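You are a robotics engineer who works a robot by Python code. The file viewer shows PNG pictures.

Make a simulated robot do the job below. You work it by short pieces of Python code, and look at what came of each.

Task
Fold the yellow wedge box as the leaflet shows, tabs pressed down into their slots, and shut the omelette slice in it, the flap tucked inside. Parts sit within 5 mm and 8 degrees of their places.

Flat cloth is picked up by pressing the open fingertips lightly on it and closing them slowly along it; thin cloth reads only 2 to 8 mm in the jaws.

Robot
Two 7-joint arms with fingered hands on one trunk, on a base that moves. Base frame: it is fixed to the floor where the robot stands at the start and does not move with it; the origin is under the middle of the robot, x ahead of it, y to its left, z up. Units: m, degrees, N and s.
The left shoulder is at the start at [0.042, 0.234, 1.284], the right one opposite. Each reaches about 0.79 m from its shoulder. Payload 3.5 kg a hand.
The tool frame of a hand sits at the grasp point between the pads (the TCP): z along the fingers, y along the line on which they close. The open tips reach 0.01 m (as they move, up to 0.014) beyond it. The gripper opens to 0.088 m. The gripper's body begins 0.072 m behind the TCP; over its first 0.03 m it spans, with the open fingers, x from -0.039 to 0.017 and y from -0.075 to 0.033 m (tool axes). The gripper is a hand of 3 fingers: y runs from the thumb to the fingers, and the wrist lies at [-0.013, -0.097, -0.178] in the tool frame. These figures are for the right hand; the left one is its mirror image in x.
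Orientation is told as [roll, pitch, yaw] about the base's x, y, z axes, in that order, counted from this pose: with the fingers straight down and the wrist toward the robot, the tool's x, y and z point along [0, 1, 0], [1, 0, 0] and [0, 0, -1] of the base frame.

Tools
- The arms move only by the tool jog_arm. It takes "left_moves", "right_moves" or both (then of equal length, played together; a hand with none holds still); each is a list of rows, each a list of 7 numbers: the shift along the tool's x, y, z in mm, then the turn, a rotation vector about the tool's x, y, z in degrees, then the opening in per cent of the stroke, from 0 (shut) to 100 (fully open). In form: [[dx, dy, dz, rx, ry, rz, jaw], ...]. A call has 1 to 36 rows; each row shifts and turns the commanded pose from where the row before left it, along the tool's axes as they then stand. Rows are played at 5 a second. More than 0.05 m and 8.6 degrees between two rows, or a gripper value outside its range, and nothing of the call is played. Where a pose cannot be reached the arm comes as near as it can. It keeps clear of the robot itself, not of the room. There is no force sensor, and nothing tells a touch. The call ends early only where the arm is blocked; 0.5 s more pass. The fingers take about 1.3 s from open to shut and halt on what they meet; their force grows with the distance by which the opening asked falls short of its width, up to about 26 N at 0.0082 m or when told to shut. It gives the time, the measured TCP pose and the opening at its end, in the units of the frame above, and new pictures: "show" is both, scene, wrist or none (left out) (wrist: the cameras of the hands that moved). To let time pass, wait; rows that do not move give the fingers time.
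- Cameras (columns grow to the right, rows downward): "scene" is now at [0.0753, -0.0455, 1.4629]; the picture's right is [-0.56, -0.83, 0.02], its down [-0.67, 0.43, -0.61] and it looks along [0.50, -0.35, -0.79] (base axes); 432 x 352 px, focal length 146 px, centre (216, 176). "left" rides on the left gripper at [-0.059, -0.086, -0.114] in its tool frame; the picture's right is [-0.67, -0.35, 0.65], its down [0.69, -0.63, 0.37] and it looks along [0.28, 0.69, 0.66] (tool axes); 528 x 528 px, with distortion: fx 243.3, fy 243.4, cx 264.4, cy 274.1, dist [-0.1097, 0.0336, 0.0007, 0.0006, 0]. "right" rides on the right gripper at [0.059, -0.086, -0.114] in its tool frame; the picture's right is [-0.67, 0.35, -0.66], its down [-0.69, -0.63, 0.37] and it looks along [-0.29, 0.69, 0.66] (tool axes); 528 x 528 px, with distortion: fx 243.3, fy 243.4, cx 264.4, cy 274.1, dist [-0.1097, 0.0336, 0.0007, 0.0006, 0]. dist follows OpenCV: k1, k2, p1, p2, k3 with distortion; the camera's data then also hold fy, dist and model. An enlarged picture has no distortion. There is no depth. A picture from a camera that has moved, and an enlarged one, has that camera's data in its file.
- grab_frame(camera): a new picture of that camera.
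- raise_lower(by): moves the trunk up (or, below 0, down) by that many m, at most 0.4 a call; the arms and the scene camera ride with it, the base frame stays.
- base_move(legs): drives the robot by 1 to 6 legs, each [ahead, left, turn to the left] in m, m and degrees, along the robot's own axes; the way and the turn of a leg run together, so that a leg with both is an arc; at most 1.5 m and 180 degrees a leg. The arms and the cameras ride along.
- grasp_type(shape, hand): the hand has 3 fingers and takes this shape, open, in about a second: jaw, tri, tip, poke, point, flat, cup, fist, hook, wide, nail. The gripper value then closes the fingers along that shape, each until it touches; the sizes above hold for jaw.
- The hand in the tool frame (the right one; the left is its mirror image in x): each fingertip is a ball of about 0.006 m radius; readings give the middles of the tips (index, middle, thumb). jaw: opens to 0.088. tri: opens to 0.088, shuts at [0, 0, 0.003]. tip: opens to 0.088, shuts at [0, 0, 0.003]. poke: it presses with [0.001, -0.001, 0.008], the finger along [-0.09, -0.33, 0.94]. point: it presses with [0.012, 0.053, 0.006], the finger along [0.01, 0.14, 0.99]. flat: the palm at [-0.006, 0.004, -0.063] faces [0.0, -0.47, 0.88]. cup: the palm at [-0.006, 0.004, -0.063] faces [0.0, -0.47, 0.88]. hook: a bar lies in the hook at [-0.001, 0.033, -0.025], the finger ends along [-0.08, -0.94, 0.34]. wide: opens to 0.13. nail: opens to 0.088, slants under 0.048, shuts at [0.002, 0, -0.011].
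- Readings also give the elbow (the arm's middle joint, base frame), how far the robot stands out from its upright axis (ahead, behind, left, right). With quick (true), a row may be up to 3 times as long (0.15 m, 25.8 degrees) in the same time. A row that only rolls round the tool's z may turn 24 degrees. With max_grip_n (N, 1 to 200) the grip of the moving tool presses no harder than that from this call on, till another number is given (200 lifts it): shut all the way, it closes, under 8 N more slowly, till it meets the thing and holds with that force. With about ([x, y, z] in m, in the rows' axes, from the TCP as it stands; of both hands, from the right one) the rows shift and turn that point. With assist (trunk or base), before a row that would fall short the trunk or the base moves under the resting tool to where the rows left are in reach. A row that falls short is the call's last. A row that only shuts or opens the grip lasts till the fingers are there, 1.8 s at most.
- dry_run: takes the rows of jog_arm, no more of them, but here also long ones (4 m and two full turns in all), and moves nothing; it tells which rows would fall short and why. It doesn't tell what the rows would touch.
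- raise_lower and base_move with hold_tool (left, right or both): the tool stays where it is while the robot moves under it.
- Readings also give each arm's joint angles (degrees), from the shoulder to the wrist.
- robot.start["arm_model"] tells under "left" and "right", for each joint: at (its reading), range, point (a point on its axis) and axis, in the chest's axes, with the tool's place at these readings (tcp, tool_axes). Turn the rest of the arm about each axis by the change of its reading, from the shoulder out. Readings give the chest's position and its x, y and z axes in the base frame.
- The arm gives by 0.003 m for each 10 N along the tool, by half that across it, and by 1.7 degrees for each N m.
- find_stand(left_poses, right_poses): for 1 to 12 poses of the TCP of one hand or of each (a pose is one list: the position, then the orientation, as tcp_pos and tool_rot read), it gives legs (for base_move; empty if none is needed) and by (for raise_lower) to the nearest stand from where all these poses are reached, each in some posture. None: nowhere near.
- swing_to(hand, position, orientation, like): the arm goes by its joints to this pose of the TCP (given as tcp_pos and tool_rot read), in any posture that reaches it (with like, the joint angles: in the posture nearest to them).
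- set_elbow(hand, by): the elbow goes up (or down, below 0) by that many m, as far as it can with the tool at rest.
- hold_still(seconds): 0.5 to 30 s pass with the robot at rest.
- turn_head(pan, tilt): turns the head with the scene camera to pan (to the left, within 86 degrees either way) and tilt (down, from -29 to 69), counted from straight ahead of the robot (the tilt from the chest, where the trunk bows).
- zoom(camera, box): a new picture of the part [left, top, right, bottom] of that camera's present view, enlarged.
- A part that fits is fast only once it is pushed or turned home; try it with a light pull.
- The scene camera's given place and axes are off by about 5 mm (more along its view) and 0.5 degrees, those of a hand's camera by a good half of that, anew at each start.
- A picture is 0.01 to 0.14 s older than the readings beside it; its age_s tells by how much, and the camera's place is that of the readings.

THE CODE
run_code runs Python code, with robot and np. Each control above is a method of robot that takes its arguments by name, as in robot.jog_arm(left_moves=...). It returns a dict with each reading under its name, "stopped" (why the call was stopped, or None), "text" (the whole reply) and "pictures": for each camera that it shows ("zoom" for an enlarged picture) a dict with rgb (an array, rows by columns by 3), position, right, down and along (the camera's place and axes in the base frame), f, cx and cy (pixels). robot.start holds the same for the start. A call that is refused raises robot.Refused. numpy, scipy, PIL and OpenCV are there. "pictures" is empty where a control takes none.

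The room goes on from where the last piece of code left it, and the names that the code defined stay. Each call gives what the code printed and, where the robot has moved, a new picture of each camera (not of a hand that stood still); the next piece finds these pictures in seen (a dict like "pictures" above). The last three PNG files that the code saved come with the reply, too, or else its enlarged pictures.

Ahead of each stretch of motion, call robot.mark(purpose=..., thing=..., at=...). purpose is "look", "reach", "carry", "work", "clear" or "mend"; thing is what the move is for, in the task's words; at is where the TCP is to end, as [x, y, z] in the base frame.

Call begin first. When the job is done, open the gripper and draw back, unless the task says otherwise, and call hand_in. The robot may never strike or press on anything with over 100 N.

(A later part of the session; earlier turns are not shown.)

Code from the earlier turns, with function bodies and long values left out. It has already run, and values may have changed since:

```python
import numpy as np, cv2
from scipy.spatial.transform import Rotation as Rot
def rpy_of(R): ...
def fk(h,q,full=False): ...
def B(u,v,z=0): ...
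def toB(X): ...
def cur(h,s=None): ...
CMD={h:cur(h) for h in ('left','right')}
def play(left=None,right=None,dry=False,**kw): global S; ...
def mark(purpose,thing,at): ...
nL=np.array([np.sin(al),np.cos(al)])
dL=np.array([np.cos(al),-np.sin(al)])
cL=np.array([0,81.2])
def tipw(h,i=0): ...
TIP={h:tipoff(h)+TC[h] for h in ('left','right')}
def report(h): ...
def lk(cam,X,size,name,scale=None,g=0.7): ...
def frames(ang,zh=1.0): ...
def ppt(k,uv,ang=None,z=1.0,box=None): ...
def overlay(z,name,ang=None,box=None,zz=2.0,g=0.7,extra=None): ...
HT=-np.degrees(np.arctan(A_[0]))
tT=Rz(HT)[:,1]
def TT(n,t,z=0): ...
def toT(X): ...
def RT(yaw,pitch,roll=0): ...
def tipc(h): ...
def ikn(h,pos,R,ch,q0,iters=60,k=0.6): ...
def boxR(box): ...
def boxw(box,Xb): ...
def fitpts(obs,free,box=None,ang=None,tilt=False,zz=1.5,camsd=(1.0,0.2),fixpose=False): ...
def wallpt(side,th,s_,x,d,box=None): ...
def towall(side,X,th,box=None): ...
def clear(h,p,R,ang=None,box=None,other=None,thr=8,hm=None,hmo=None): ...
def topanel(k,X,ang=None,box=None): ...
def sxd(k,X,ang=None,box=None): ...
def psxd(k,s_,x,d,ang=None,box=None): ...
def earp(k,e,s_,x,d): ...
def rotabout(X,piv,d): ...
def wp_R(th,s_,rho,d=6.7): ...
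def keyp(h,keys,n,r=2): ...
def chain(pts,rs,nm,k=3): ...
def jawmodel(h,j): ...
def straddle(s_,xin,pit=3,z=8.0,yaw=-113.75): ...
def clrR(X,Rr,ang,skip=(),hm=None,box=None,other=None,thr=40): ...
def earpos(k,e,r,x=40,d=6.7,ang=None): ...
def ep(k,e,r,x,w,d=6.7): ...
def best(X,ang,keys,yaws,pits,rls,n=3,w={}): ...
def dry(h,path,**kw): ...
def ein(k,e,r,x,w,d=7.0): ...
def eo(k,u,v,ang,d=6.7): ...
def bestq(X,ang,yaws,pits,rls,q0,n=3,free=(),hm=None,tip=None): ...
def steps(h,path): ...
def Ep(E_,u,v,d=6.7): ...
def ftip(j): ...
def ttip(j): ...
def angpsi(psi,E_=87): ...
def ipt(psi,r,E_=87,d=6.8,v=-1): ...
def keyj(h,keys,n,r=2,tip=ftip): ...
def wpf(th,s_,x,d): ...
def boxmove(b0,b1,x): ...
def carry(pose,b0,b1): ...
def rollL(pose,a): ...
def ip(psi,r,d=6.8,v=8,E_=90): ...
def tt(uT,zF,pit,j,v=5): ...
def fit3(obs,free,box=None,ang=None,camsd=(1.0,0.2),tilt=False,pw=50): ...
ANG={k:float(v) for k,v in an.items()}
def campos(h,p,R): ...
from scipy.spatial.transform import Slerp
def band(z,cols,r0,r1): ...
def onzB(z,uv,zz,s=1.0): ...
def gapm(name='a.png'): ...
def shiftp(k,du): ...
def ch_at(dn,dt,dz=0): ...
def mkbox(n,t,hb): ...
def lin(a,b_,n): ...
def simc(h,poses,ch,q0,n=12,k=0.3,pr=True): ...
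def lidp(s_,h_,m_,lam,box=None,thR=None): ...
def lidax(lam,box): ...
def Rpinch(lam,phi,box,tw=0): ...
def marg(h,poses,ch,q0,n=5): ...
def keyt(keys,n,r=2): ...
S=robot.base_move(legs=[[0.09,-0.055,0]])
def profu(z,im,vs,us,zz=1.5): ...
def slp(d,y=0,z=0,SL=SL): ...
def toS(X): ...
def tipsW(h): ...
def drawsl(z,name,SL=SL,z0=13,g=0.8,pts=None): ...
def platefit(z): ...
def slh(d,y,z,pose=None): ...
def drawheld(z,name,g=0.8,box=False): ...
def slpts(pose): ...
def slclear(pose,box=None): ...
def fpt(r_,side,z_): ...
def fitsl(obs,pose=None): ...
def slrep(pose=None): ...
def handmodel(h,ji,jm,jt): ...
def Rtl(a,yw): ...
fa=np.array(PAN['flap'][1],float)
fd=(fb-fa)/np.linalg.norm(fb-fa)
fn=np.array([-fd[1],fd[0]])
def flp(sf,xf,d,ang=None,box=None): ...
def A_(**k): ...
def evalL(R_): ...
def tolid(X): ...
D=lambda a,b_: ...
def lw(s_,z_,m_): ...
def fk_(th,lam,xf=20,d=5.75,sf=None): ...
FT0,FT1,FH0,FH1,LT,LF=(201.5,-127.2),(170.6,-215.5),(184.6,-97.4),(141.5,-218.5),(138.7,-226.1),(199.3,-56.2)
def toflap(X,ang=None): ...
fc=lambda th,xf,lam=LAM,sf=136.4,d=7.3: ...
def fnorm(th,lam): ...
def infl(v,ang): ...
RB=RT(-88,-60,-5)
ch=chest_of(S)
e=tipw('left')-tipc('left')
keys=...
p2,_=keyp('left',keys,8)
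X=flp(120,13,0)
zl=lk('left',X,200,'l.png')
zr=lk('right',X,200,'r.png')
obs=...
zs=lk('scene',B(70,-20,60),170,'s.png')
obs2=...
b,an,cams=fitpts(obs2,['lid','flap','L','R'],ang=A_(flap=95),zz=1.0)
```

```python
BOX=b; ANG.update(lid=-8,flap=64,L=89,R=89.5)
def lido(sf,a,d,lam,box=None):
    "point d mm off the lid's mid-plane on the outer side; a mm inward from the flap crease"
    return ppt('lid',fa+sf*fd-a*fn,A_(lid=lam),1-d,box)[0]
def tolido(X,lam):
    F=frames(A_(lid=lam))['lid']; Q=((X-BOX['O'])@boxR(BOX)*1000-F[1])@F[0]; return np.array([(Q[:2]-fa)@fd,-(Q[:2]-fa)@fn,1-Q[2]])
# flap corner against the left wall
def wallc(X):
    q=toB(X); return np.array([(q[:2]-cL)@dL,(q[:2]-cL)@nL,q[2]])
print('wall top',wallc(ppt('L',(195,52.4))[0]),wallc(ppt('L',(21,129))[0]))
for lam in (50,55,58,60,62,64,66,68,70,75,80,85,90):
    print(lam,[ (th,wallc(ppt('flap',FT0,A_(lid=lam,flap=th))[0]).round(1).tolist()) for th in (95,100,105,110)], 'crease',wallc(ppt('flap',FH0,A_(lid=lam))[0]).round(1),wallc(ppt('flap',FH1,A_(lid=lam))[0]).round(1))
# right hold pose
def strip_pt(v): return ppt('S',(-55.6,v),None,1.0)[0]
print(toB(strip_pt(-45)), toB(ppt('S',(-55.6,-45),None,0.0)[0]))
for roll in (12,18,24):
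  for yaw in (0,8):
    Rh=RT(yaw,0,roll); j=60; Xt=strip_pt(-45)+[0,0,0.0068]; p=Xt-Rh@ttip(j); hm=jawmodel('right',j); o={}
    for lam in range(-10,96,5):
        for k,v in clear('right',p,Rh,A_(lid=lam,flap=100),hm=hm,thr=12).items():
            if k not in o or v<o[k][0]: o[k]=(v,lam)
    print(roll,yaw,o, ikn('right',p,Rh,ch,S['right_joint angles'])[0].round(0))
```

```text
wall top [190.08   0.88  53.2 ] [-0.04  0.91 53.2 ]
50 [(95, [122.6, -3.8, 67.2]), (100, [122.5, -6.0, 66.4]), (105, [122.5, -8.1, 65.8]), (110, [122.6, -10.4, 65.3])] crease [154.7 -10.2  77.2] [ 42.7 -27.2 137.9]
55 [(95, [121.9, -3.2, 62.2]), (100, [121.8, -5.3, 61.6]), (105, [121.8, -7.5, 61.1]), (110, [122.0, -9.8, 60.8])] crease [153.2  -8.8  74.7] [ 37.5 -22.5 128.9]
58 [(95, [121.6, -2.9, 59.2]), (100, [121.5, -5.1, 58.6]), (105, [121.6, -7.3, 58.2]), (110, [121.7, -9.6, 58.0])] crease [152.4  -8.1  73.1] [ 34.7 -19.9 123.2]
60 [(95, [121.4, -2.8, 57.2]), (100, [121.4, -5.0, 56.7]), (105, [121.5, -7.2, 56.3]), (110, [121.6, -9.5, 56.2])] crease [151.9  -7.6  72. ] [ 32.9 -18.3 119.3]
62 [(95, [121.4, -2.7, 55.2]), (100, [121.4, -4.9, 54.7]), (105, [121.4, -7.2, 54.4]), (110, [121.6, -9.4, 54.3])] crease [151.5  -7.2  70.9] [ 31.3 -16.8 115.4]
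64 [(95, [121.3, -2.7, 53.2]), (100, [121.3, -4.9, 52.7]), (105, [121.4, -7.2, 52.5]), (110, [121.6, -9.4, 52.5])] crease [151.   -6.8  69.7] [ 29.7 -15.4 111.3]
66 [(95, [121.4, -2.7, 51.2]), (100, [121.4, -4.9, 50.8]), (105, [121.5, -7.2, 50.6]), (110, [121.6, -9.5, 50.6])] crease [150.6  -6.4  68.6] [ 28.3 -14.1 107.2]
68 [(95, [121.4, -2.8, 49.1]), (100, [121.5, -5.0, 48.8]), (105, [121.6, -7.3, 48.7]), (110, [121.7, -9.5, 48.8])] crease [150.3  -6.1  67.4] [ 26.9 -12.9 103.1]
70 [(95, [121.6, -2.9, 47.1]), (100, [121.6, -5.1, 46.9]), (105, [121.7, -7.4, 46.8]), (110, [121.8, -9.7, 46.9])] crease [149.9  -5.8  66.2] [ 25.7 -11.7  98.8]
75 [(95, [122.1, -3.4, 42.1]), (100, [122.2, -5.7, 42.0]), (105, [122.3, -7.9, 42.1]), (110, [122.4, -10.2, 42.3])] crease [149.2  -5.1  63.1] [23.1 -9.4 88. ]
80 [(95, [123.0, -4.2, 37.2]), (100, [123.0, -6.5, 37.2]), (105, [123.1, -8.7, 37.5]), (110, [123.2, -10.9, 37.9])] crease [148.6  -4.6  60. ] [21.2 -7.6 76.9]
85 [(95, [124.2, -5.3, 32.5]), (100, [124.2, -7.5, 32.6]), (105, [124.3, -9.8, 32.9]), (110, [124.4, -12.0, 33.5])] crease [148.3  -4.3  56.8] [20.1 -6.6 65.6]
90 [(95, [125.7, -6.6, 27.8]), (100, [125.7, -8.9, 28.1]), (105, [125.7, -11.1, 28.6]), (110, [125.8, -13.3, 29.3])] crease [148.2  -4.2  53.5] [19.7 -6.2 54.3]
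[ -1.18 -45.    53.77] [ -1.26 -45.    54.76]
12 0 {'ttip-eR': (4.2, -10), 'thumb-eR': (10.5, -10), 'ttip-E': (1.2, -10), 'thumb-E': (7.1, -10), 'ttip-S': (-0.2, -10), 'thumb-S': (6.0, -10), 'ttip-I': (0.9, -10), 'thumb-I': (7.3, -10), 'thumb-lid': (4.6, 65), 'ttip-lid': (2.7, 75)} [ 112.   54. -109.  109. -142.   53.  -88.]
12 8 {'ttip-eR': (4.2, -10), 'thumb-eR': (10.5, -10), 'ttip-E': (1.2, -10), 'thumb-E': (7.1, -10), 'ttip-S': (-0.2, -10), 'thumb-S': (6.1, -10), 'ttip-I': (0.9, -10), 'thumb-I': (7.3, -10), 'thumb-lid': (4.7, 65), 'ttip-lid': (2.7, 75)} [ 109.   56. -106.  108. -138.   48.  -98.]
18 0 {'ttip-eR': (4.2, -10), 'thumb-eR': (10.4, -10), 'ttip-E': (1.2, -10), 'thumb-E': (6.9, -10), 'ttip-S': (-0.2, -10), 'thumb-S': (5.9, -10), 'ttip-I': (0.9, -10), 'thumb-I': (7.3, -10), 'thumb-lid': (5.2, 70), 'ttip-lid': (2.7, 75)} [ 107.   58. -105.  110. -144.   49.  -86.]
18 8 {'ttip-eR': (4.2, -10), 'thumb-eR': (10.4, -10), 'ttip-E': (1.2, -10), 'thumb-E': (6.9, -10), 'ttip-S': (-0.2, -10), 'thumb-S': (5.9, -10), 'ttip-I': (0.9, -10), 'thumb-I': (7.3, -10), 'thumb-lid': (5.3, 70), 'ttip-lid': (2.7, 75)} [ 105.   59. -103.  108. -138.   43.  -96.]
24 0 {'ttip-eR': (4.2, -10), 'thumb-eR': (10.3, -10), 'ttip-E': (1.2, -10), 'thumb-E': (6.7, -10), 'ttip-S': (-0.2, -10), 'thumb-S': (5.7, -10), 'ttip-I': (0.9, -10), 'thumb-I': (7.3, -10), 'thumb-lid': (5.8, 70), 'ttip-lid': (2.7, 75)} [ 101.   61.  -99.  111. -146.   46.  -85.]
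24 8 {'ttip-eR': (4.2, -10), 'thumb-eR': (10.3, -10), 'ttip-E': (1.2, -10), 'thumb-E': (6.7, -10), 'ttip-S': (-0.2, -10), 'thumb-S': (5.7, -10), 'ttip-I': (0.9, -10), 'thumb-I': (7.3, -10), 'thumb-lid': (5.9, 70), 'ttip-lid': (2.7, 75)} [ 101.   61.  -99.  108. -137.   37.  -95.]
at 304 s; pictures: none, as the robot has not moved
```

```python
def ltips(j):
    f=j/100
    return np.array([[-5,6+43*f,3-f],[9,6+44*f,3],[0,-7-43*f,3-2*f]])/1000
def solveL(R,lam,th,sf=112,xf=17,dt=7.3,df=6.8):
    Xt=flp(sf,xf,dt,A_(lid=lam,flap=th))
    def g(j):
        p=Xt-R@ltips(j)[2]; q=[tolido(p+R@t,lam) for t in ltips(j)[:2]]; return p,q
    js=np.arange(5,100,0.25); ds=np.array([min(q[2] for q in g(j)[1]) for j in js[::8]])
    if ds.max()<df: return None
    j=np.interp(df,ds,js[::8]); p,q=g(j); return p,j,q
qL=np.array(S['left_joint angles'])
Rh=RT(5,0,15); pH=strip_pt(-45)+[0,0,0.0068]-Rh@ttip(60); hmH=jawmodel('right',60)
for yaw in (-35,-45,-55,-65,-80):
  for pitch in (-10,-20,-30):
    for roll in (-25,-12,0):
        R_=RT(yaw,pitch,roll); r=solveL(R_,62,97)
        if r is None: continue
        p,j,q=r; qq,e,m=ikn('left',p,R_,ch,qL)
        c=clear('left',p,R_,A_(lid=62,flap=97),other=(pH,Rh),hm=jawmodel('left',j),hmo=hmH,thr=4)
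        c={k:v for k,v in c.items() if 'tip-' not in k or k.endswith('-L')}
        print(yaw,pitch,roll,'j',round(j),'f',q[0].round(0),q[1].round(0),'q',qq.round(0),round(m),c)
```

```text
-35 -10 -25 j 43 f [118.  38.   8.] [104.  39.   7.] q [ 103.   59. -100.  117.   49.  -22.   94.] 27 {}
-35 -10 -12 j 43 f [118.  39.   7.] [104.  38.   9.] q [102.  57. -94. 121.  53. -44.  95.] 23 {}
-35 -10 0 j 45 f [118.  41.   7.] [105.  39.  11.] q [101.  52. -90. 123.  56. -64.  98.] 21 {}
-35 -20 -25 j 30 f [120.  24.   7.] [106.  26.   7.] q [ 79.  62. -76. 122.  41. -31.  86.] 22 {}
-35 -20 -12 j 31 f [120.  26.   7.] [106.  26.   9.] q [ 78.  58. -72. 127.  43. -54.  90.] 17 {}
-35 -20 0 j 33 f [120.  27.   7.] [107.  25.  11.] q [ 78.  52. -71. 129.  45. -75.  93.] 15 {}
-35 -30 -25 j 23 f [122.  15.   7.] [108.  18.   7.] q [ 57.  58. -57. 124.  36. -32.  74.] 20 {}
-35 -30 -12 j 24 f [122.  17.   7.] [108.  17.   9.] q [ 56.  52. -54. 130.  33. -55.  78.] 14 {}
-35 -30 0 j 25 f [122.  18.   7.] [108.  16.  11.] q [ 56.  46. -54. 132.  31. -75.  80.] 12 {'index-lid': 4.0}
-45 -10 -25 j 50 f [127.  43.   7.] [114.  47.   7.] q [ 116.   54. -117.  111.   33.   -1.  101.] 30 {'thumb-flap': 3.6}
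-45 -10 -12 j 52 f [127.  45.   7.] [114.  47.   9.] q [ 114.   54. -109.  117.   48.  -24.   89.] 27 {'thumb-flap': 3.8}
-45 -10 0 j 54 f [128.  47.   7.] [114.  48.  12.] q [ 110.   52. -101.  121.   52.  -46.   90.] 23 {'thumb-flap': 3.8, 'palm-other camera': 29.6}
-45 -20 -25 j 35 f [127.  27.   7.] [114.  31.   7.] q [ 96.  62. -96. 116.  34.  -9.  87.] 28 {}
-45 -20 -12 j 36 f [127.  29.   7.] [114.  31.  10.] q [ 91.  61. -87. 123.  39. -33.  85.] 21 {}
-45 -20 0 j 38 f [127.  30.   7.] [114.  31.  12.] q [ 87.  57. -81. 127.  41. -55.  86.] 17 {}
-45 -30 -25 j 27 f [127.  17.   7.] [114.  22.   8.] q [ 74.  63. -76. 119.  33. -11.  73.] 25 {}
-45 -30 -12 j 28 f [127.  18.   7.] [114.  21.  10.] q [ 67.  60. -65. 126.  33. -35.  74.] 18 {}
-45 -30 0 j 29 f [127.  20.   7.] [114.  20.  12.] q [ 63.  54. -61. 130.  31. -56.  75.] 14 {'index-lid': 3.9}
-55 -10 -25 j 62 f [139.  50.   7.] [127.  56.   7.] q [ 117.   51. -119.  105.   11.   13.  111.] 28 {'thumb-flap': 2.6}
-55 -10 -12 j 65 f [140.  53.   7.] [127.  57.  10.] q [ 123.   49. -122.  111.   31.   -5.   97.] 25 {'thumb-flap': 3.0}
-55 -10 0 j 68 f [141.  55.   7.] [128.  59.  12.] q [ 119.   50. -112.  117.   47.  -27.   84.] 27 {'thumb-flap': 3.3, 'palm-other camera': 22.7}
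-55 -20 -25 j 41 f [135.  30.   7.] [123.  36.   8.] q [ 105.   59. -107.  110.   18.    8.   94.] 34 {}
-55 -20 -12 j 43 f [136.  32.   7.] [123.  37.  10.] q [ 104.   60. -103.  118.   31.  -13.   85.] 26 {}
-55 -20 0 j 45 f [136.  34.   7.] [124.  37.  13.] q [ 98.  59. -93. 124.  36. -35.  81.] 20 {'index-lid': 4.0}
-55 -30 -25 j 31 f [133.  18.   7.] [121.  25.   8.] q [ 88.  63. -92. 112.  22.   8.  78.] 32 {}
-55 -30 -12 j 32 f [134.  20.   7.] [121.  25.  11.] q [ 81.  63. -81. 121.  29. -15.  72.] 23 {}
-55 -30 0 j 34 f [134.  21.   7.] [122.  24.  13.] q [ 73.  60. -71. 127.  29. -37.  71.] 17 {'index-lid': 3.9}
-65 -10 -25 j 82 f [157.  60.   7.] [146.  68.   7.] q [ 115.   48. -116.   97.   -3.   26.  113.] 31 {'thumb-lid': 3.1, 'thumb-flap': 1.2, 'middle-other thumb': 22.0}
-65 -10 -12 j 86 f [159.  64.   7.] [147.  71.  10.] q [ 124.   46. -123.  106.    9.    9.  107.] 24 {'thumb-flap': 1.9, 'middle-other thumb': 19.7}
-65 -10 0 j 89 f [160.  67.   7.] [148.  72.  13.] q [ 126.   46. -122.  112.   31.  -10.   89.] 25 {'thumb-flap': 2.4, 'palm-other camera': 13.3}
-65 -20 -25 j 51 f [146.  33.   7.] [135.  41.   8.] q [ 106.   55. -108.  102.    3.   23.   98.] 39 {'thumb-flap': 3.1}
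-65 -20 -12 j 53 f [147.  35.   7.] [136.  42.  11.] q [ 110.   57. -111.  112.   15.    4.   91.] 32 {'thumb-flap': 3.9}
-65 -20 0 j 55 f [148.  37.   7.] [137.  43.  13.] q [ 108.   58. -105.  119.   28.  -17.   80.] 25 {'index-lid': 3.9}
-65 -30 -25 j 36 f [140.  19.   7.] [130.  28.   8.] q [ 94.  60. -98. 105.   8.  24.  82.] 39 {}
-65 -30 -12 j 38 f [141.  20.   7.] [130.  27.  11.] q [ 93.  62. -94. 114.  18.   3.  76.] 30 {}
-65 -30 0 j 40 f [142.  22.   7.] [131.  27.  13.] q [ 85.  63. -84. 122.  24. -18.  69.] 22 {'index-lid': 3.8}
-80 -20 -25 j 74 f [171.  38.   7.] [162.  49.   8.] q [ 105.   49. -105.   91.  -11.   44.   95.] 42 {'thumb-lid': 3.4, 'thumb-flap': 1.3}
-80 -20 -12 j 78 f [173.  41.   7.] [164.  51.  11.] q [ 110.   52. -109.  102.   -6.   24.   94.] 38 {'thumb-flap': 2.4, 'index-other camera': 24.3}
-80 -20 0 j 81 f [175.  43.   7.] [165.  52.  13.] q [ 113.   54. -112.  111.    5.    6.   87.] 33 {'thumb-flap': 3.3, 'palm-other camera': 20.6}
-80 -30 -25 j 48 f [155.  18.   7.] [146.  30.   8.] q [ 96.  53. -99.  93.  -7.  46.  82.] 48 {'thumb-flap': 2.5}
-80 -30 -12 j 50 f [156.  20.   7.] [147.  30.  11.] q [ 98.  58. -99. 104.  -1.  26.  80.] 40 {'thumb-flap': 3.6}
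-80 -30 0 j 52 f [158.  22.   7.] [148.  30.  13.] q [ 97.  61. -98. 113.   8.   8.  73.] 31 {'index-lid': 3.8}
at 304 s; pictures: none, as the robot has not moved
```

```python
def poseF(R,j,lam,sf,a,df=6.8):
    "left pose with the mean of the two fingertips at (sf,a) and the nearer tip df off the lid"
    T=ltips(j); p=lido(sf,a,df,lam)-R@T[:2].mean(0)
    d=min(tolido(p+R@t,lam)[2] for t in T[:2]); n_=(lido(sf,a,1,lam)-lido(sf,a,0,lam))
    return p+n_*(df-d)
def thumb_theta(p,R,j,lam,dt=7.3):
    q=tolido(p+R@ltips(j)[2],lam); a_,b_=-q[1],q[2]; r=np.hypot(a_,b_)
    th=np.degrees(np.arctan2(-b_,a_))+np.degrees(np.arcsin(min(1,dt/r))); return round(th),round(q[0]),round(np.sqrt(max(r*r-dt*dt,0)),1)
def show(p,R,j,lam,q0,rest=63):
    th,sf,xf=thumb_theta(p,R,j,lam); thx=max(rest,th) if xf<30 else rest
    if lam>68: thx=max(thx,88)
    c=clear('left',p,R,A_(lid=lam,flap=thx),other=(pH,Rh),hm=jawmodel('left',j),hmo=hmH,thr=6)
    c={k:v for k,v in c.items() if k not in('itip-lid','mtip-lid')}
    qq,e,m=ikn('left',p,R,ch,q0)
    print('lam',lam,'j',round(j),'thumb',th,sf,xf,'f',[tolido(p+R@t,lam).round(0).tolist() for t in ltips(j)[:2]],'q',qq.round(0),c); return qq
q=np.array([90,58,-85,123,45,-45,88.])
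for lam,R_,j,sf,a,df in [(-5,RT(-25,0,-18),60,135,22,14),(10,RT(-27,-2,-18),60,135,22,6.8),(25,RT(-30,-6,-18),55,135,22,6.8),(38,RT(-33,-11,-18),45,135,22,6.8),(48,RT(-35,-16,-18),35,135,22,6.8),
                         (56,RT(-36,-18,-18),35,135,28,6.8),(68,RT(-36,-22,-16),35,135,29,6.8),(78,RT(-36,-22,-12),45,135,25,6.8),(93,RT(-36,-22,-8),50,135,22,6.8)]:
    q=show(poseF(R_,j,lam,sf,a,df),R_,j,lam,q)
```

```text
lam -5 j 60 thumb 103 110 38.0 f [[140.0, 25.0, 14.0], [130.0, 19.0, 22.0]] q [107.  54. -89. 102.  92. -48.  75.] {}
lam 10 j 60 thumb 89 118 44.8 f [[141.0, 24.0, 7.0], [129.0, 20.0, 14.0]] q [105.  56. -86. 110.  85. -49.  81.] {'index-lid': 2.4}
lam 25 j 55 thumb 80 124 39.6 f [[141.0, 23.0, 7.0], [129.0, 21.0, 13.0]] q [101.  58. -84. 117.  76. -48.  84.] {'index-lid': 3.3}
lam 38 j 45 thumb 80 127 30.6 f [[142.0, 22.0, 7.0], [128.0, 22.0, 11.0]] q [ 95.  59. -80. 121.  64. -47.  87.] {'index-lid': 3.9, 'ttip-flap': -0.8, 'thumb-flap': 0.4}
lam 48 j 35 thumb 87 129 22.2 f [[142.0, 22.0, 7.0], [128.0, 22.0, 10.0]] q [ 88.  59. -77. 124.  54. -46.  88.] {'index-lid': 4.2, 'ttip-flap': 0.4}
lam 56 j 35 thumb 98 131 19.7 f [[142.0, 27.0, 7.0], [128.0, 29.0, 9.0]] q [ 83.  58. -75. 125.  48. -46.  88.] {'index-lid': 4.4, 'ttip-flap': 0.3, 'thumb-flap': 5.5}
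lam 68 j 35 thumb 95 134 18.5 f [[142.0, 28.0, 7.0], [128.0, 30.0, 7.0]] q [ 75.  56. -72. 127.  38. -50.  91.] {'index-lid': 4.6, 'middle-lid': 5.2, 'ttip-flap': 0.2, 'thumb-flap': 5.3}
lam 78 j 45 thumb 59 137 26.5 f [[142.0, 25.0, 7.0], [128.0, 25.0, 7.0]] q [ 71.  54. -71. 130.  35. -58.  93.] {'index-lid': 5.3, 'middle-lid': 4.7}
lam 93 j 50 thumb 31 142 31.6 f [[142.0, 22.0, 9.0], [128.0, 22.0, 7.0]] q [ 67.  51. -71. 131.  32. -65.  93.] {'middle-lid': 4.6}
at 304 s; pictures: none, as the robot has not moved
```

```python
R0=RT(-25,0,-18); pK0=poseF(R0,60,-3,135,20,15)
pPre=pK0-R0[:,2]*0.06+tT*0.012
print(toT(pK0),toT(pPre))
print(clear('left',pPre,R0,A_(lid=-3,flap=63),hm=jawmodel('left',100),thr=25))
Rc=CMD['left'][1]; sl=Slerp([0,1],Rot.from_matrix(np.array([Rc,R0])))
Xa=tipc('left')
N=24
keysL=[(0,Xa,Rc),(0.1,flp(128,18,8,A_(flap=76))-e0,Rc) if False else (0.1,flp(128,19,7.3,A_(flap=76))-np.array([-0.00145,0.00084,0.00245]),Rc),
       (0.22,flp(126,19,16,A_(flap=58)),sl(0.03).as_matrix()),(0.55,flp(120,18,45,A_(flap=58))+[0,0,0.012],sl(0.45).as_matrix()),(1,pPre+R0@TIP['left'],R0)]
pL,_=keyp('left',keysL,N)
print(steps('left',pL),dry('left',pL))
simc('left',[CMD['left']]+[p[:2] for p in pL[2::3]],ch,S['left_joint angles'],n=4)
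# right
pr,Rr=CMD['right']; pr_un=cur('right')[0]+np.array([0,0,-0.0005]); d_,eh_,en_=lidax(0,BOX)
pA=pH+[0,0,0.010]
keysR=[(0,pr,Rr,0),(0.17,pr,Rr,0),(0.27,pr_un,Rr,0),(0.40,pr_un-d_*0.004,Rr,24),(0.6,pr_un-d_*0.032+[0,0,-0.012],RT(5,4,21),48),(0.8,pA*0.72+pr_un*0.28-d_*0.012,RT(5,1,17),60),(1,pA,Rh,60)]
pR=keyt(keysR,N)
print(steps('right',pR),dry('right',pR),[round(p[2]) for p in pR])
for i in range(1,N,2):
    th=max(63,94-8*i)
    print(i,'L',clear('left',pL[i][0],pL[i][1],A_(flap=th),other=pR[i][:2],hmo=jawmodel('right',pR[i][2])),'R',clear('right',pR[i][0],pR[i][1],A_(flap=th,lid=-8 if i<9 else -3),hm=jawmodel('right',pR[i][2])))
```

```text
[ 208.36 -202.33  144.66] [ 216.2  -173.53  201.72]
{}
(np.float64(6.6), np.float64(4.7)) every row is in reach
      [ 82.  52. -79.  77.   1.  63.  49.] min margin 67 err 0.0 min|j6| 63 elbow [ 15. 177. 247.]
      [ 83.  54. -80.  78.   2.  61.  53.] min margin 66 err 0.0 min|j6| 61 elbow [ 12. 185. 259.]
      [ 89.  61. -85.  86.   7.  45.  67.] min margin 58 err 0.0 min|j6| 45 elbow [  1. 205. 295.]
      [ 99.  65. -93.  93.   9.  31.  84.] min margin 51 err 0.0 min|j6| 31 elbow [ -7. 211. 338.]
      [ 113.   66. -107.   98.   11.   19.  102.] min margin 40 err 0.0 min|j6| 19 elbow [-12. 198. 391.]
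      [ 131.   60. -125.  101.   13.   12.  120.] min margin 22 err 0.0 min|j6| 12 elbow [-19. 160. 453.]
      [ 146.   49. -141.  101.   16.   12.  137.] min margin 6 err 0.0 min|j6| 11 elbow [-32.  96. 510.]
      [ 153.   40. -147.  100.   13.   15.  152.] min margin 0 err 0.0123 min|j6| 12 elbow [-45.  46. 534.]
(np.float64(13.8), np.float64(9.4)) every row is in reach [0, 0, 0, 0, 0, 0, 0, 9, 17, 25, 31, 36, 41, 47, 47, 53, 53, 58, 58, 58, 58, 58, 58, 60]
1 L {'ball-flap': -2.7, 'nail-flap': -1.5, 'index-flap': 1.7, 'nail-other thumb': 23.6} R {'itip-lid': 1.5, 'index-lid': 4.1, 'mtip-lid': 1.9, 'middle-lid': 4.9, 'ttip-lid': -2.6, 'thumb-lid': 1.1}
3 L {'ball-flap': 0.9, 'nail-flap': 2.0, 'index-flap': 4.8} R {'itip-lid': 1.5, 'index-lid': 4.1, 'mtip-lid': 1.9, 'middle-lid': 4.9, 'ttip-lid': -2.6, 'thumb-lid': 1.1}
5 L {} R {'itip-lid': 0.2, 'index-lid': 2.9, 'mtip-lid': 0.7, 'middle-lid': 3.7, 'ttip-lid': -1.4, 'thumb-lid': 2.3}
7 L {} R {'itip-lid': 3.1, 'index-lid': 5.6, 'mtip-lid': 3.6, 'middle-lid': 6.4, 'ttip-lid': 3.4, 'thumb-lid': 6.7}
9 L {} R {'ttip-lid': 2.0, 'thumb-lid': 4.0}
11 L {} R {'ttip-lid': 5.1, 'thumb-lid': 6.1}
13 L {'index-other camera': 23.0} R {'ttip-lid': 5.7, 'thumb-lid': 4.0}
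15 L {'index-other camera': 17.9} R {}
17 L {'index-other camera': 19.3} R {}
19 L {} R {}
21 L {} R {}
23 L {} R {}
at 304 s; pictures: scene
```

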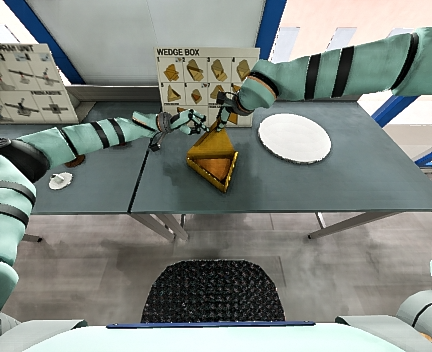

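```python
N=18
eL=np.array([-0.00145,0.00084,0.00245])
Xb=flp(120,19,50,A_(flap=60))+[0,0,0.012]
keysL=[(0,Xa,Rc),(0.14,flp(128,19,7.3,A_(flap=76))-eL,Rc),(0.3,flp(126,19,16,A_(flap=58)),sl(0.02).as_matrix()),(1,Xb,RT(-80,-42,-5))]
pL,_=keyp('left',keysL,N)
print(steps('left',pL),dry('left',pL),toT(Xb))
qb=simc('left',[CMD['left']]+[p[:2] for p in pL[5::6]],ch,S['left_joint angles'],n=6)
qPre,e,m=ikn('left',pPre,R0,ch,np.array([107,54,-89,102,92,-48,75.])); print(qPre,e,m)
keysR=[(0,pr,Rr,0),(0.17,pr,Rr,0),(0.28,pr_un,Rr,0),(0.43,pr_un-d_*0.004+en_*0.001,Rr,30),(0.62,pr_un-d_*0.032+[0,0,-0.016]+en_*0.008,RT(5,4,21),54),(0.82,pA*0.72+pr_un*0.28-d_*0.012,RT(5,1,17),60),(1,pA,Rh,60)]
pR=keyt(keysR,N)
print(steps('right',pR),dry('right',pR),[round(p[2]) for p in pR])
simc('right',[CMD['right']]+[p[:2] for p in pR[5::6]],ch,S['right_joint angles'],n=6)
for i in range(3,N):
    print(i,'L',clear('left',pL[i][0],pL[i][1],A_(flap=63),other=pR[i][:2],hmo=jawmodel('right',pR[i][2])),'R',clear('right',pR[i][0],pR[i][1],A_(flap=63,lid=-8 if i<7 else -3),hm=jawmodel('right',pR[i][2])))
def fkw(h,q,ch):
    t,Rr_=fk(h,q,True)[:2]; return ch[0]+ch[1]@t,ch[1]@Rr_
for f in np.linspace(0,1,9):
    p,R_=fkw('left',qb+(qPre-qb)*f,ch); print(round(f,2),toT(p).round(0),clear('left',p,R_,A_(flap=63,lid=-3),other=(pA,Rh),hmo=hmH,thr=25))
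```

```text
(np.float64(7.0), np.float64(3.6)) every row is in reach [ 234.92 -151.71  191.22]
      [ 83.  53. -80.  76.   0.  64.  52.] min margin 67 err 0.0 min|j6| 63 elbow [ 14. 181. 257.]
      [ 95.  45. -87.  54. -22.  94.  47.] min margin 52 err 0.0 min|j6| 69 elbow [ 42. 129. 293.]
      [102.  34. -94.  32. -44. 124.  30.] min margin 30 err 0.0 min|j6| 98 elbow [ 58.  60. 310.]
[109.61  59.78 -83.47 101.57 104.86 -54.76  66.29] 2.654456390964476e-16 42.43104231551342
(np.float64(16.3), np.float64(14.0)) every row is in reach [0, 0, 0, 0, 0, 6, 19, 31, 39, 47, 54, 54, 54, 60, 60, 60, 60, 60]
      [ 119.   52. -103.  100. -108.   45. -110.] min margin 43 err 0.0 min|j6| 44 elbow [  17. -549.  409.]
      [ 127.   36. -113.   86. -105.   82. -104.] min margin 34 err 0.0 min|j6| 52 elbow [  29. -462.  432.]
      [ 113.   57. -110.  109. -138.   45.  -91.] min margin 26 err 0.0 min|j6| 45 elbow [  13. -578.  383.]
3 L {'ball-flap': -1.3, 'nail-flap': -0.1, 'index-flap': 2.4} R {'itip-lid': 1.4, 'index-lid': 4.0, 'mtip-lid': 1.8, 'middle-lid': 4.8, 'ttip-lid': -2.5, 'thumb-lid': 1.2}
4 L {'ball-flap': 5.7, 'nail-flap': 6.8} R {'itip-lid': -0.1, 'index-lid': 2.6, 'mtip-lid': 0.3, 'middle-lid': 3.4, 'ttip-lid': -1.1, 'thumb-lid': 2.6}
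5 L {} R {'itip-lid': 1.9, 'index-lid': 4.4, 'mtip-lid': 2.4, 'middle-lid': 5.3, 'ttip-lid': 2.5, 'thumb-lid': 5.9}
6 L {} R {'itip-lid': 6.9, 'mtip-lid': 7.6}
7 L {} R {'ttip-lid': 5.6, 'thumb-lid': 7.3}
8 L {} R {}
9 L {} R {}
10 L {'middle-other camera': 28.7} R {}
11 L {'middle-other camera': 22.5} R {}
12 L {'middle-other camera': 16.9} R {}
13 L {'middle-other camera': 18.0} R {}
14 L {} R {}
15 L {} R {}
16 L {} R {}
17 L {} R {}
0.0 [ 236. -153.  195.] {}
0.12 [ 261. -192.  222.] {}
0.25 [ 289. -223.  260.] {}
0.38 [ 318. -238.  297.] {}
0.5 [ 342. -238.  316.] {}
0.62 [ 352. -229.  310.] {}
0.75 [ 337. -216.  280.] {}
0.88 [ 291. -199.  239.] {}
1.0 [ 216. -174.  202.] {}
at 304 s; pictures: scene
```

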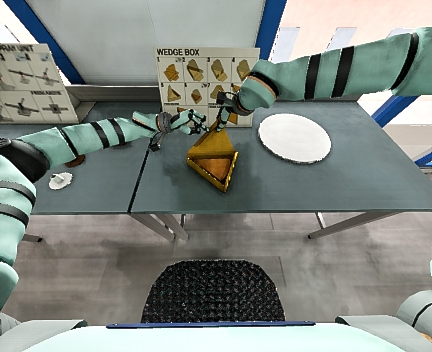

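```python
print(HT, rpy_of(Rr), rpy_of(RT(5,4,21)), rpy_of(Rh), rpy_of(Rc), rpy_of(RT(-80,-42,-5)))
for p in pR[::2]: print(toB(p[0]).round(1), np.round(rpy_of(p[1]),1))
for p in pL[::3]: print(toT(p[0]).round(1), np.round(rpy_of(p[1]),1))
```

```text
-11.70724930269979 [ 37.04 -17.36  23.59] [21.    4.   -6.71] [ 27.5  -19.    25.31] [-41.26 -49.6  -35.73] [ -5.   -42.   -91.71]
[ 73.6 -66.9 144.2] [ 37.  -17.4  23.6]
[ 73.6 -66.9 144.2] [ 37.  -17.4  23.6]
[ 72.8 -66.3 148.5] [ 37.  -17.4  23.6]
[ 70.4 -66.3 149.5] [ 37.  -17.4  23.6]
[ 60.4 -67.9 146.5] [32.4 -8.5 13. ]
[ 39.2 -71.7 132.9] [20.9  3.9 -6.7]
[ 23.1 -76.5 107.6] [18.4  2.  -6.7]
[ 14.9 -77.2  86.1] [21.3 -4.4  3.3]
[ 11.6 -75.8  74.1] [ 26.9 -16.4  21.7]
[ 213.8 -193.7  157.7] [-41.3 -49.6 -35.7]
[ 216.2 -186.3  164.2] [-41.1 -49.2 -35.6]
[ 224.3 -174.1  173. ] [-36.4 -49.  -41.6]
[ 229.7 -165.5  180.8] [-25.9 -48.9 -57.7]
[ 233.9 -158.5  187.8] [-15.9 -47.  -73.2]
[ 236.2 -154.1  193.7] [ -7.4 -43.5 -87.4]
at 304 s; pictures: none, as the robot has not moved
```

```python
R0=np.array([[0,1,0],[1,0,0],[0,0,-1.]])
print(rpy_of(CMD['left'][1]),S['left_tool_rot'],rpy_of(CMD['right'][1]),S['right_tool_rot'])
import types,dis,builtins
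def gl(code):
    s=set(i.argval for i in dis.get_instructions(code) if i.opname=='LOAD_GLOBAL')
    for c_ in code.co_consts:
        if isinstance(c_,types.CodeType): s|=gl(c_)
    return s
roots=['cur','tipw','tipc','tipsW','at_tip','RT','Ry','rpy_of','keyp','keyj','keyt','steps','dry','play','report','mark','A_','B','toB','ppt','lidp','tolid','lidax','flp','toflap','lk','overlay','fitpts','tri','ray','onz','proj','ikn','simc','chest_of','clear','jawmodel','sync','TT','toT']
seenf=set(); used=set(); st=list(roots)
while st:
    n_=st.pop()
    if n_ in seenf: continue
    seenf.add(n_); o_=globals().get(n_)
    if isinstance(o_,types.FunctionType) and o_.__globals__ is globals(): st+=list(gl(o_.__code__))
    elif not hasattr(builtins,n_): used.add(n_)
PROT=seenf
print(sorted(used)); print(sorted(n_ for n_ in seenf if n_ not in used and not hasattr(builtins,n_)))
```

```text
[ -5.   -60.   -99.71] [-5.1, -59.8, -99.4] [22.    6.   -5.08] [22.5, 5.9, -4.9]
['AM', 'ANG', 'BOX', 'CAL', 'CMD', 'HM', 'HT', 'Image', 'JAW', 'NE', 'PAN', 'PchipInterpolator', 'R0', 'Rot', 'S', 'Slerp', 'TC', 'TIP', 'ZT', 'cL', 'cv2', 'dL', 'fa', 'fd', 'fn', 'least_squares', 'nL', 'nT', 'np', 'robot', 'tT']
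['A_', 'B', 'C', 'RT', 'Rt', 'Ry', 'Rz', 'TT', 'Z', 'at_tip', 'boxR', 'boxw', 'chain', 'chest_of', 'clear', 'corr', 'cur', 'dry', 'elbow', 'fitpts', 'fk', 'flp', 'frames', 'gam', 'ikn', 'jawmodel', 'keyj', 'keyp', 'keyt', 'lidax', 'lidp', 'lin', 'lk', 'mark', 'onz', 'orth', 'overlay', 'play', 'poly_dist', 'ppt', 'prof', 'proj', 'rawzoom', 'ray', 'report', 'rpy_of', 'save', 'simc', 'spheres', 'steps', 'sync', 'tipc', 'tipsW', 'tipw', 'toB', 'toT', 'toflap', 'tolid', 'torows', 'tri']
at 304 s; pictures: none, as the robot has not moved
```

```python
RK0=RT(-25,0,-18); Rh=RT(5,0,15); pH=strip_pt(-45)+[0,0,0.0068]-Rh@ttip(60); pA=pH+[0,0,0.010]
pK0=poseF(RK0,60,-3,135,20,15); pPre=pK0-RK0[:,2]*0.06+tT*0.012
Rc=CMD['left'][1]; pr,Rr=CMD['right']; pr_un=cur('right')[0]+np.array([0,0,-0.0005])
print(toT(pK0),toT(pPre),toB(pH))
N=18
Xb=flp(120,19,50,A_(flap=60))+[0,0,0.012]
Rb_=RT(-85,-45,-5)
keysL=[(0,Xa,Rc),(0.14,flp(128,19,7.3,A_(flap=76))-eL,Rc),(0.3,flp(126,19,16,A_(flap=58)),Rc),(1,Xb,Rb_)]
pL,_=keyp('left',keysL,N)
print(steps('left',pL),dry('left',pL),toT(Xb))
qb=simc('left',[CMD['left']]+[p[:2] for p in pL[5::6]],ch,S['left_joint angles'],n=6)
qPre,e,m=ikn('left',pPre,RK0,ch,np.array([107,54,-89,102,92,-48,75.])); print(qPre,e,m)
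keysR=[(0,pr,Rr,0),(0.17,pr,Rr,0),(0.28,pr_un,Rr,0),(0.43,pr_un-d_*0.004+en_*0.001,Rr,30),(0.62,pr_un-d_*0.034+[0,0,-0.016]+en_*0.008,RT(5,4,21),54),(0.82,pA*0.72+pr_un*0.28-d_*0.014,RT(5,1,17),60),(1,pA,Rh,60)]
pR=keyt(keysR,N)
print(steps('right',pR),dry('right',pR),[round(p[2]) for p in pR])
simc('right',[CMD['right']]+[p[:2] for p in pR[5::6]],ch,S['right_joint angles'],n=6)
for i in range(3,N):
    print(i,'L',clear('left',pL[i][0],pL[i][1],A_(flap=63),other=pR[i][:2],hmo=jawmodel('right',pR[i][2])),'R',clear('right',pR[i][0],pR[i][1],A_(flap=63,lid=-8 if i<7 else -3),hm=jawmodel('right',pR[i][2]),thr=12))
for f in np.linspace(0,1,9):
    p,R_=fkw('left',qb+(qPre-qb)*f,ch); print(round(f,2),toT(p).round(0),clear('left',p,R_,A_(flap=63,lid=-3),other=(pA,Rh),hmo=hmH,thr=25))
print(clear('left',pPre,RK0,A_(lid=-3,flap=63),hm=jawmodel('left',100),thr=25))
```

```text
[ 208.36 -202.33  144.66] [ 216.2  -173.53  201.72] [ 11.25 -75.36  62.31]
(np.float64(7.0), np.float64(1.4)) every row is in reach [ 234.92 -151.71  191.22]
      [ 83.  53. -79.  75.  -0.  66.  50.] min margin 68 err 0.0 min|j6| 63 elbow [ 15. 180. 254.]
      [ 89.  57. -84.  76.  -3.  62.  59.] min margin 63 err 0.0 min|j6| 62 elbow [ 13. 188. 289.]
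      [ 95.  59. -88.  78.  -6.  59.  66.] min margin 59 err 0.0 min|j6| 59 elbow [ 10. 190. 315.]
[109.61  59.78 -83.47 101.57 104.86 -54.76  66.29] 2.654456390964476e-16 42.43104231551342
(np.float64(16.4), np.float64(1.6)) every row is in reach [0, 0, 0, 0, 0, 6, 19, 31, 39, 47, 54, 54, 54, 60, 60, 60, 60, 60]
      [ 119.   52. -103.  100. -108.   45. -110.] min margin 43 err 0.0 min|j6| 44 elbow [  17. -549.  409.]
      [ 116.   58. -105.  106. -121.   44. -102.] min margin 38 err 0.0 min|j6| 44 elbow [   6. -580.  399.]
      [ 110.   57. -106.  109. -138.   47.  -94.] min margin 26 err 0.0 min|j6| 45 elbow [  13. -583.  374.]
3 L {'ball-flap': -1.2, 'nail-flap': -0.1, 'index-flap': 2.4} R {'itip-lid': 1.4, 'index-lid': 4.0, 'mtip-lid': 1.8, 'middle-lid': 4.8, 'ttip-lid': -2.5, 'thumb-lid': 1.2}
4 L {'ball-flap': 5.7, 'nail-flap': 6.8} R {'itip-lid': -0.1, 'index-lid': 2.6, 'mtip-lid': 0.3, 'middle-lid': 3.4, 'ttip-lid': -1.1, 'thumb-lid': 2.6}
5 L {} R {'itip-lid': 1.9, 'index-lid': 4.4, 'mtip-lid': 2.4, 'middle-lid': 5.3, 'ttip-lid': 2.5, 'thumb-lid': 5.9}
6 L {} R {'itip-lid': 6.9, 'index-lid': 9.2, 'mtip-lid': 7.6, 'middle-lid': 10.1, 'ttip-lid': 8.2, 'thumb-lid': 11.1}
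7 L {} R {'ttip-lid': 5.6, 'thumb-lid': 7.3}
8 L {} R {'ttip-lid': 10.7}
9 L {} R {}
10 L {} R {}
11 L {} R {}
12 L {} R {}
13 L {} R {}
14 L {} R {}
15 L {} R {}
16 L {} R {'ttip-S': 11.6}
17 L {} R {'ttip-E': 11.1, 'ttip-S': 9.7, 'ttip-I': 10.7}
0.0 [ 238. -152.  195.] {}
0.12 [ 265. -171.  227.] {}
0.25 [ 290. -182.  251.] {}
0.38 [ 307. -187.  263.] {}
0.5 [ 316. -188.  264.] {}
0.62 [ 312. -187.  253.] {}
0.75 [ 293. -185.  236.] {}
0.88 [ 261. -181.  218.] {}
1.0 [ 216. -174.  202.] {}
{}
at 304 s; pictures: scene
```

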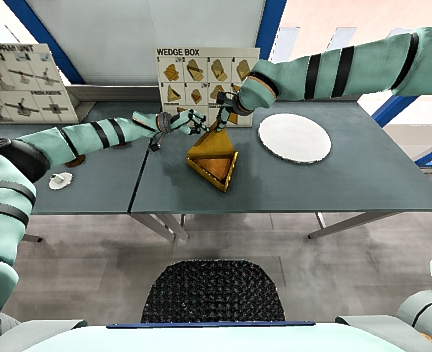

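```python
Rb_=RT(-82,-36,-3); Xb=TT(226,-150,198)
keysL=[(0,Xa,Rc),(0.14,flp(128,19,7.3,A_(flap=76))-eL,Rc),(0.3,flp(126,19,16,A_(flap=58)),Rc),(1,Xb,Rb_)]
pL,_=keyp('left',keysL,N)
print(steps('left',pL))
for i in (5,8,11,14,17): print(clear('left',pL[i][0],pL[i][1],A_(flap=63),other=pR[i][:2],hmo=jawmodel('right',pR[i][2])))
mark('clear','tuck flap and lid',pR[-1][0])
play(left=pL,right=pR)
zs=lk('scene',B(70,-20,60),170,'s.png')
zr=lk('right',B(60,-10,70),420,'r.png')
zl=lk('left',B(70,-20,70),330,'l.png')
```

```text
(np.float64(7.0), np.float64(2.2))
{}
{}
{}
{}
{}
t=309.0 left: tcpB [145.  -38.4 200.6] err [-1.6  2.2 -1.2] roterr [-0.2 -0.1 -0.1] tipB [143.5 -36.5 197. ] tips [[-2.1, 0.2, 3.0], [8.5, -3.6, -40.8], [-5.7, -3.0, -33.9]] open 0.0
    q [103.4, 64.5, -94.1, 87.6, -7.9, 47.3, 77.0] elbow [0.3093, 0.1383, 1.1557]
t=309.0 right: tcpB [ 10.1 -75.6  71.4] err [-1.1 -0.3 -0.9] roterr [ 0.6 -0.2  0. ] tipB [  27.1 -103.1   69.4] tips [[4.2, 32.0, 3.0], [-9.1, 32.2, 2.7], [0.7, -33.0, 1.9]] open 0.0511
    q [113.7, 56.8, -110.3, 109.8, -137.9, 44.4, -89.8] elbow [0.1722, -0.6295, 1.1873]
at 309 s; pictures: scene, right, left, s.png, r.png, l.png
```

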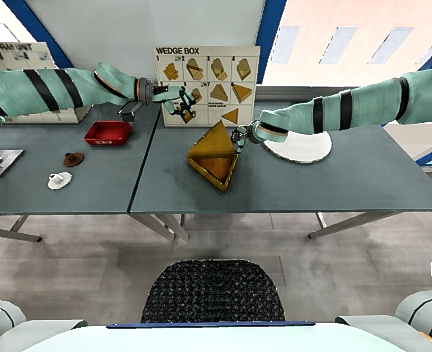

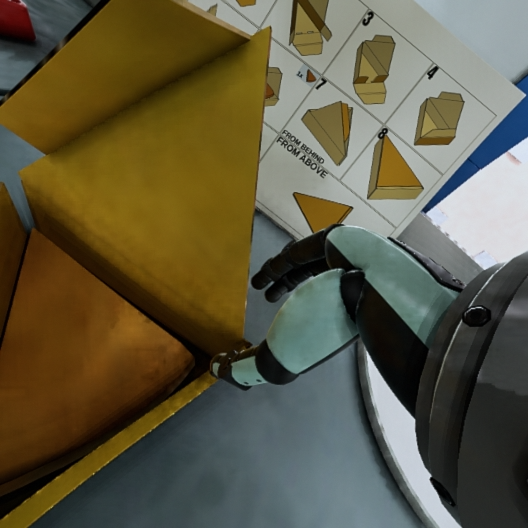

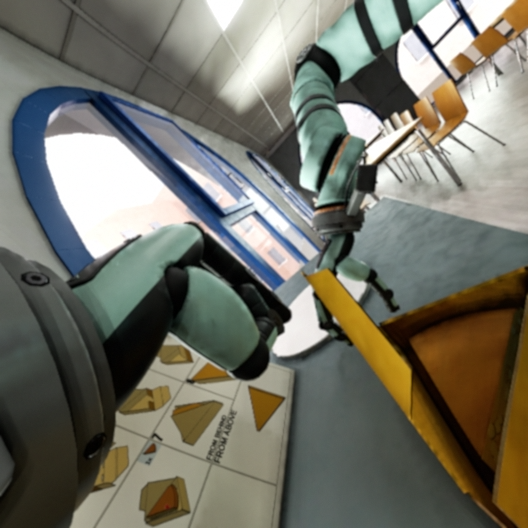

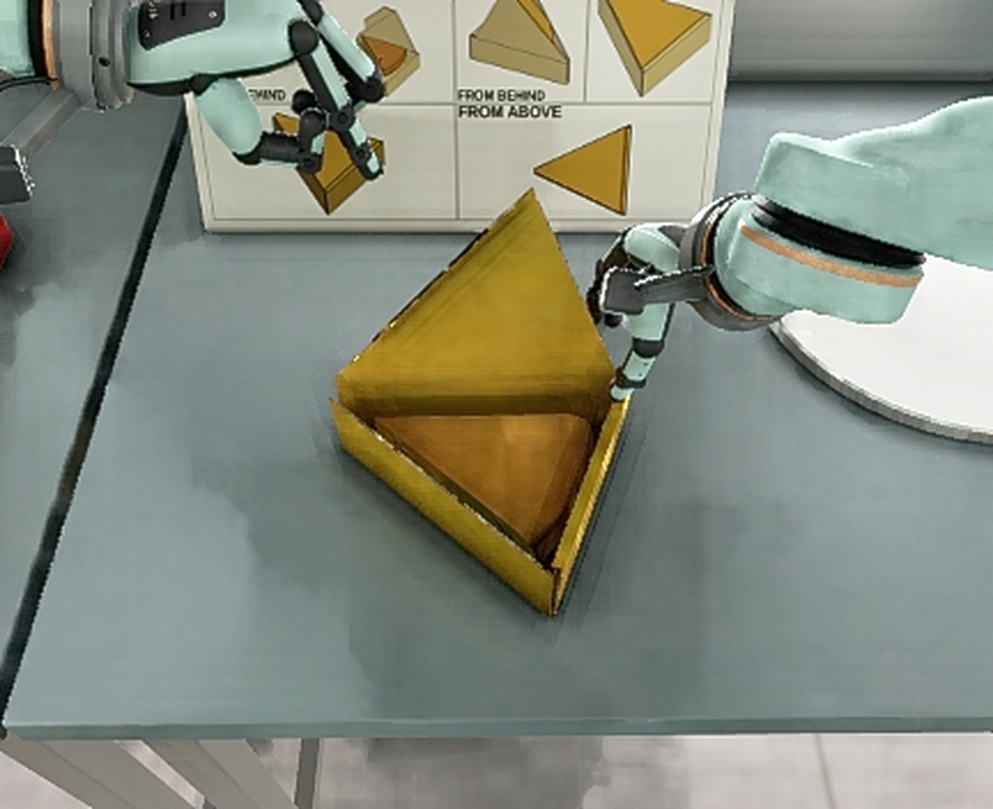

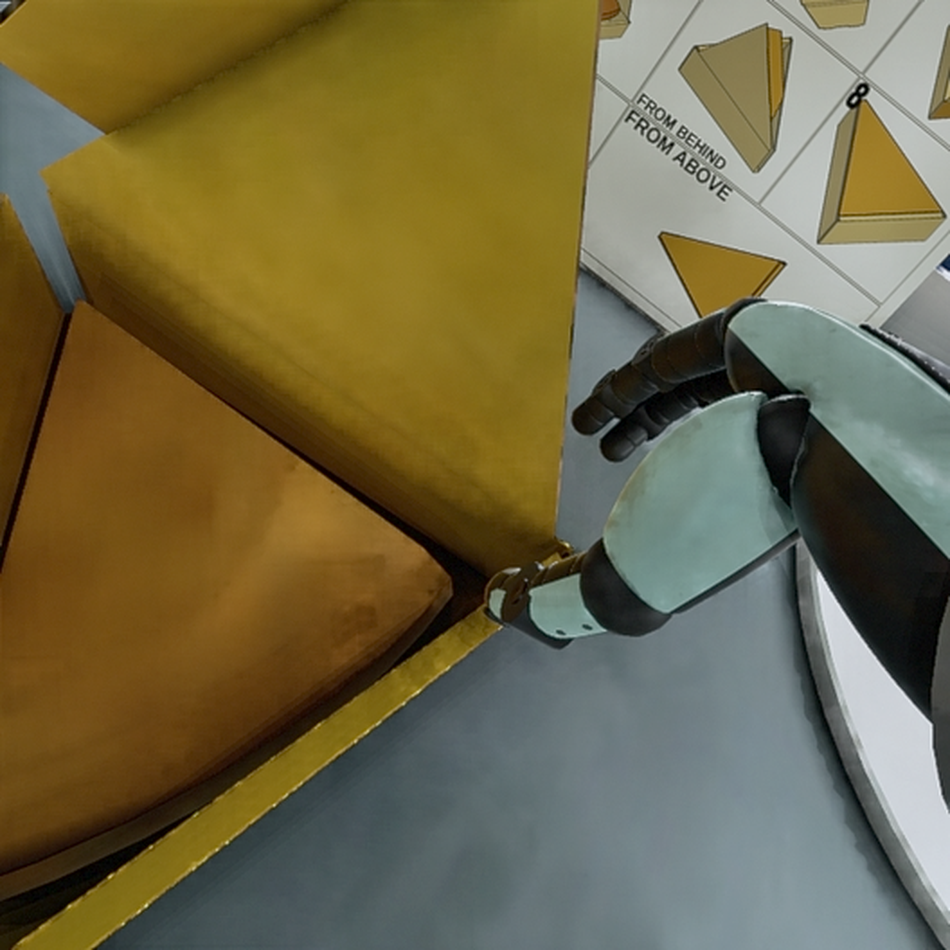

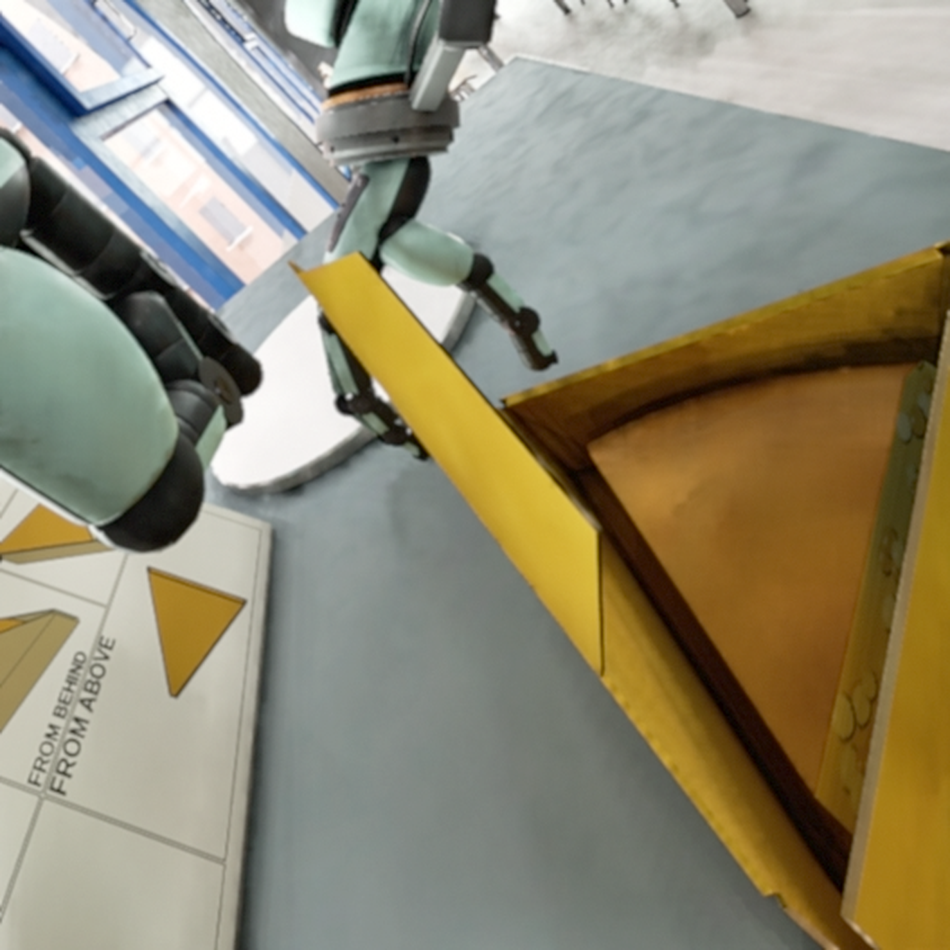

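```python
obs=[(zs,(552,614),'L',(0,81.2)),(zs,(331,400),'L',(195,52.4)),(zs,(336,378),'lid',LF),(zs,(531,189),'lid',LT),(zs,(341,448),'L',(174,4.6)),(zs,(553,571),'L',(21,129)),
 (zr,(43,171),'lid',LF),(zr,(49,190),'R',(195,-52.4)),(zr,(106,132),'flap',FH0),(zr,(6,197),'L',(195,52.4)),(zr,(555,538),'lid',(27.8,-126)),
 (zl,(291,263),'lid',LT),(zl,(359,253),'flap',FT1),(zl,(600,528),'flap',FT0),(zl,(603,675),'flap',FH0),(zl,(302,272),'flap',FH1),(zl,(764,894),'lid',LF),(zl,(847,915),'L',(195,52.4)),(zl,(945,247),'L',(21,129)),(zl,(503,402),'E',(-52.7,-79.7))]
b,an,cams=fitpts(obs,['lid','flap','L','R','E'],ang=A_(flap=63,lid=-3),zz=1.0)
for c_,z in zip(cams,(zs,zr,zl)): c_['s']=z['s']; print((c_['position']-z['position'])*1000)
overlay(cams[1],'o.png',an,box=b,zz=1.0)
overlay(cams[2],'o2.png',an,box=b,zz=1.0)
zr2=lk('right',tipsW('right')[2],110,'r.png')
```

```text
T [ 144.6 -277.     0. ] hd 70.5 tilt [0 0] {'lid': (np.float64(-1.1), np.float64(1.9)), 'flap': (np.float64(60.1), np.float64(3.6)), 'L': (np.float64(90.4), np.float64(1.1)), 'R': (np.float64(89.1), np.float64(1.5)), 'E': (np.float64(86.0), np.float64(2.4))} res [0.8 2.6 2.9 0.5 2.  2.2 1.6 0.8 0.8 0.9 1.9 0.6 0.5 1.9 1.6 3.2 2.3 2.3 2.4 5. ]
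[-0.22 -0.04 -0.15]
[-0.07 -0.18  0.03]
[ 0.41  0.26 -0.69]
at 309 s; pictures: o.png, o2.png, r.png
```

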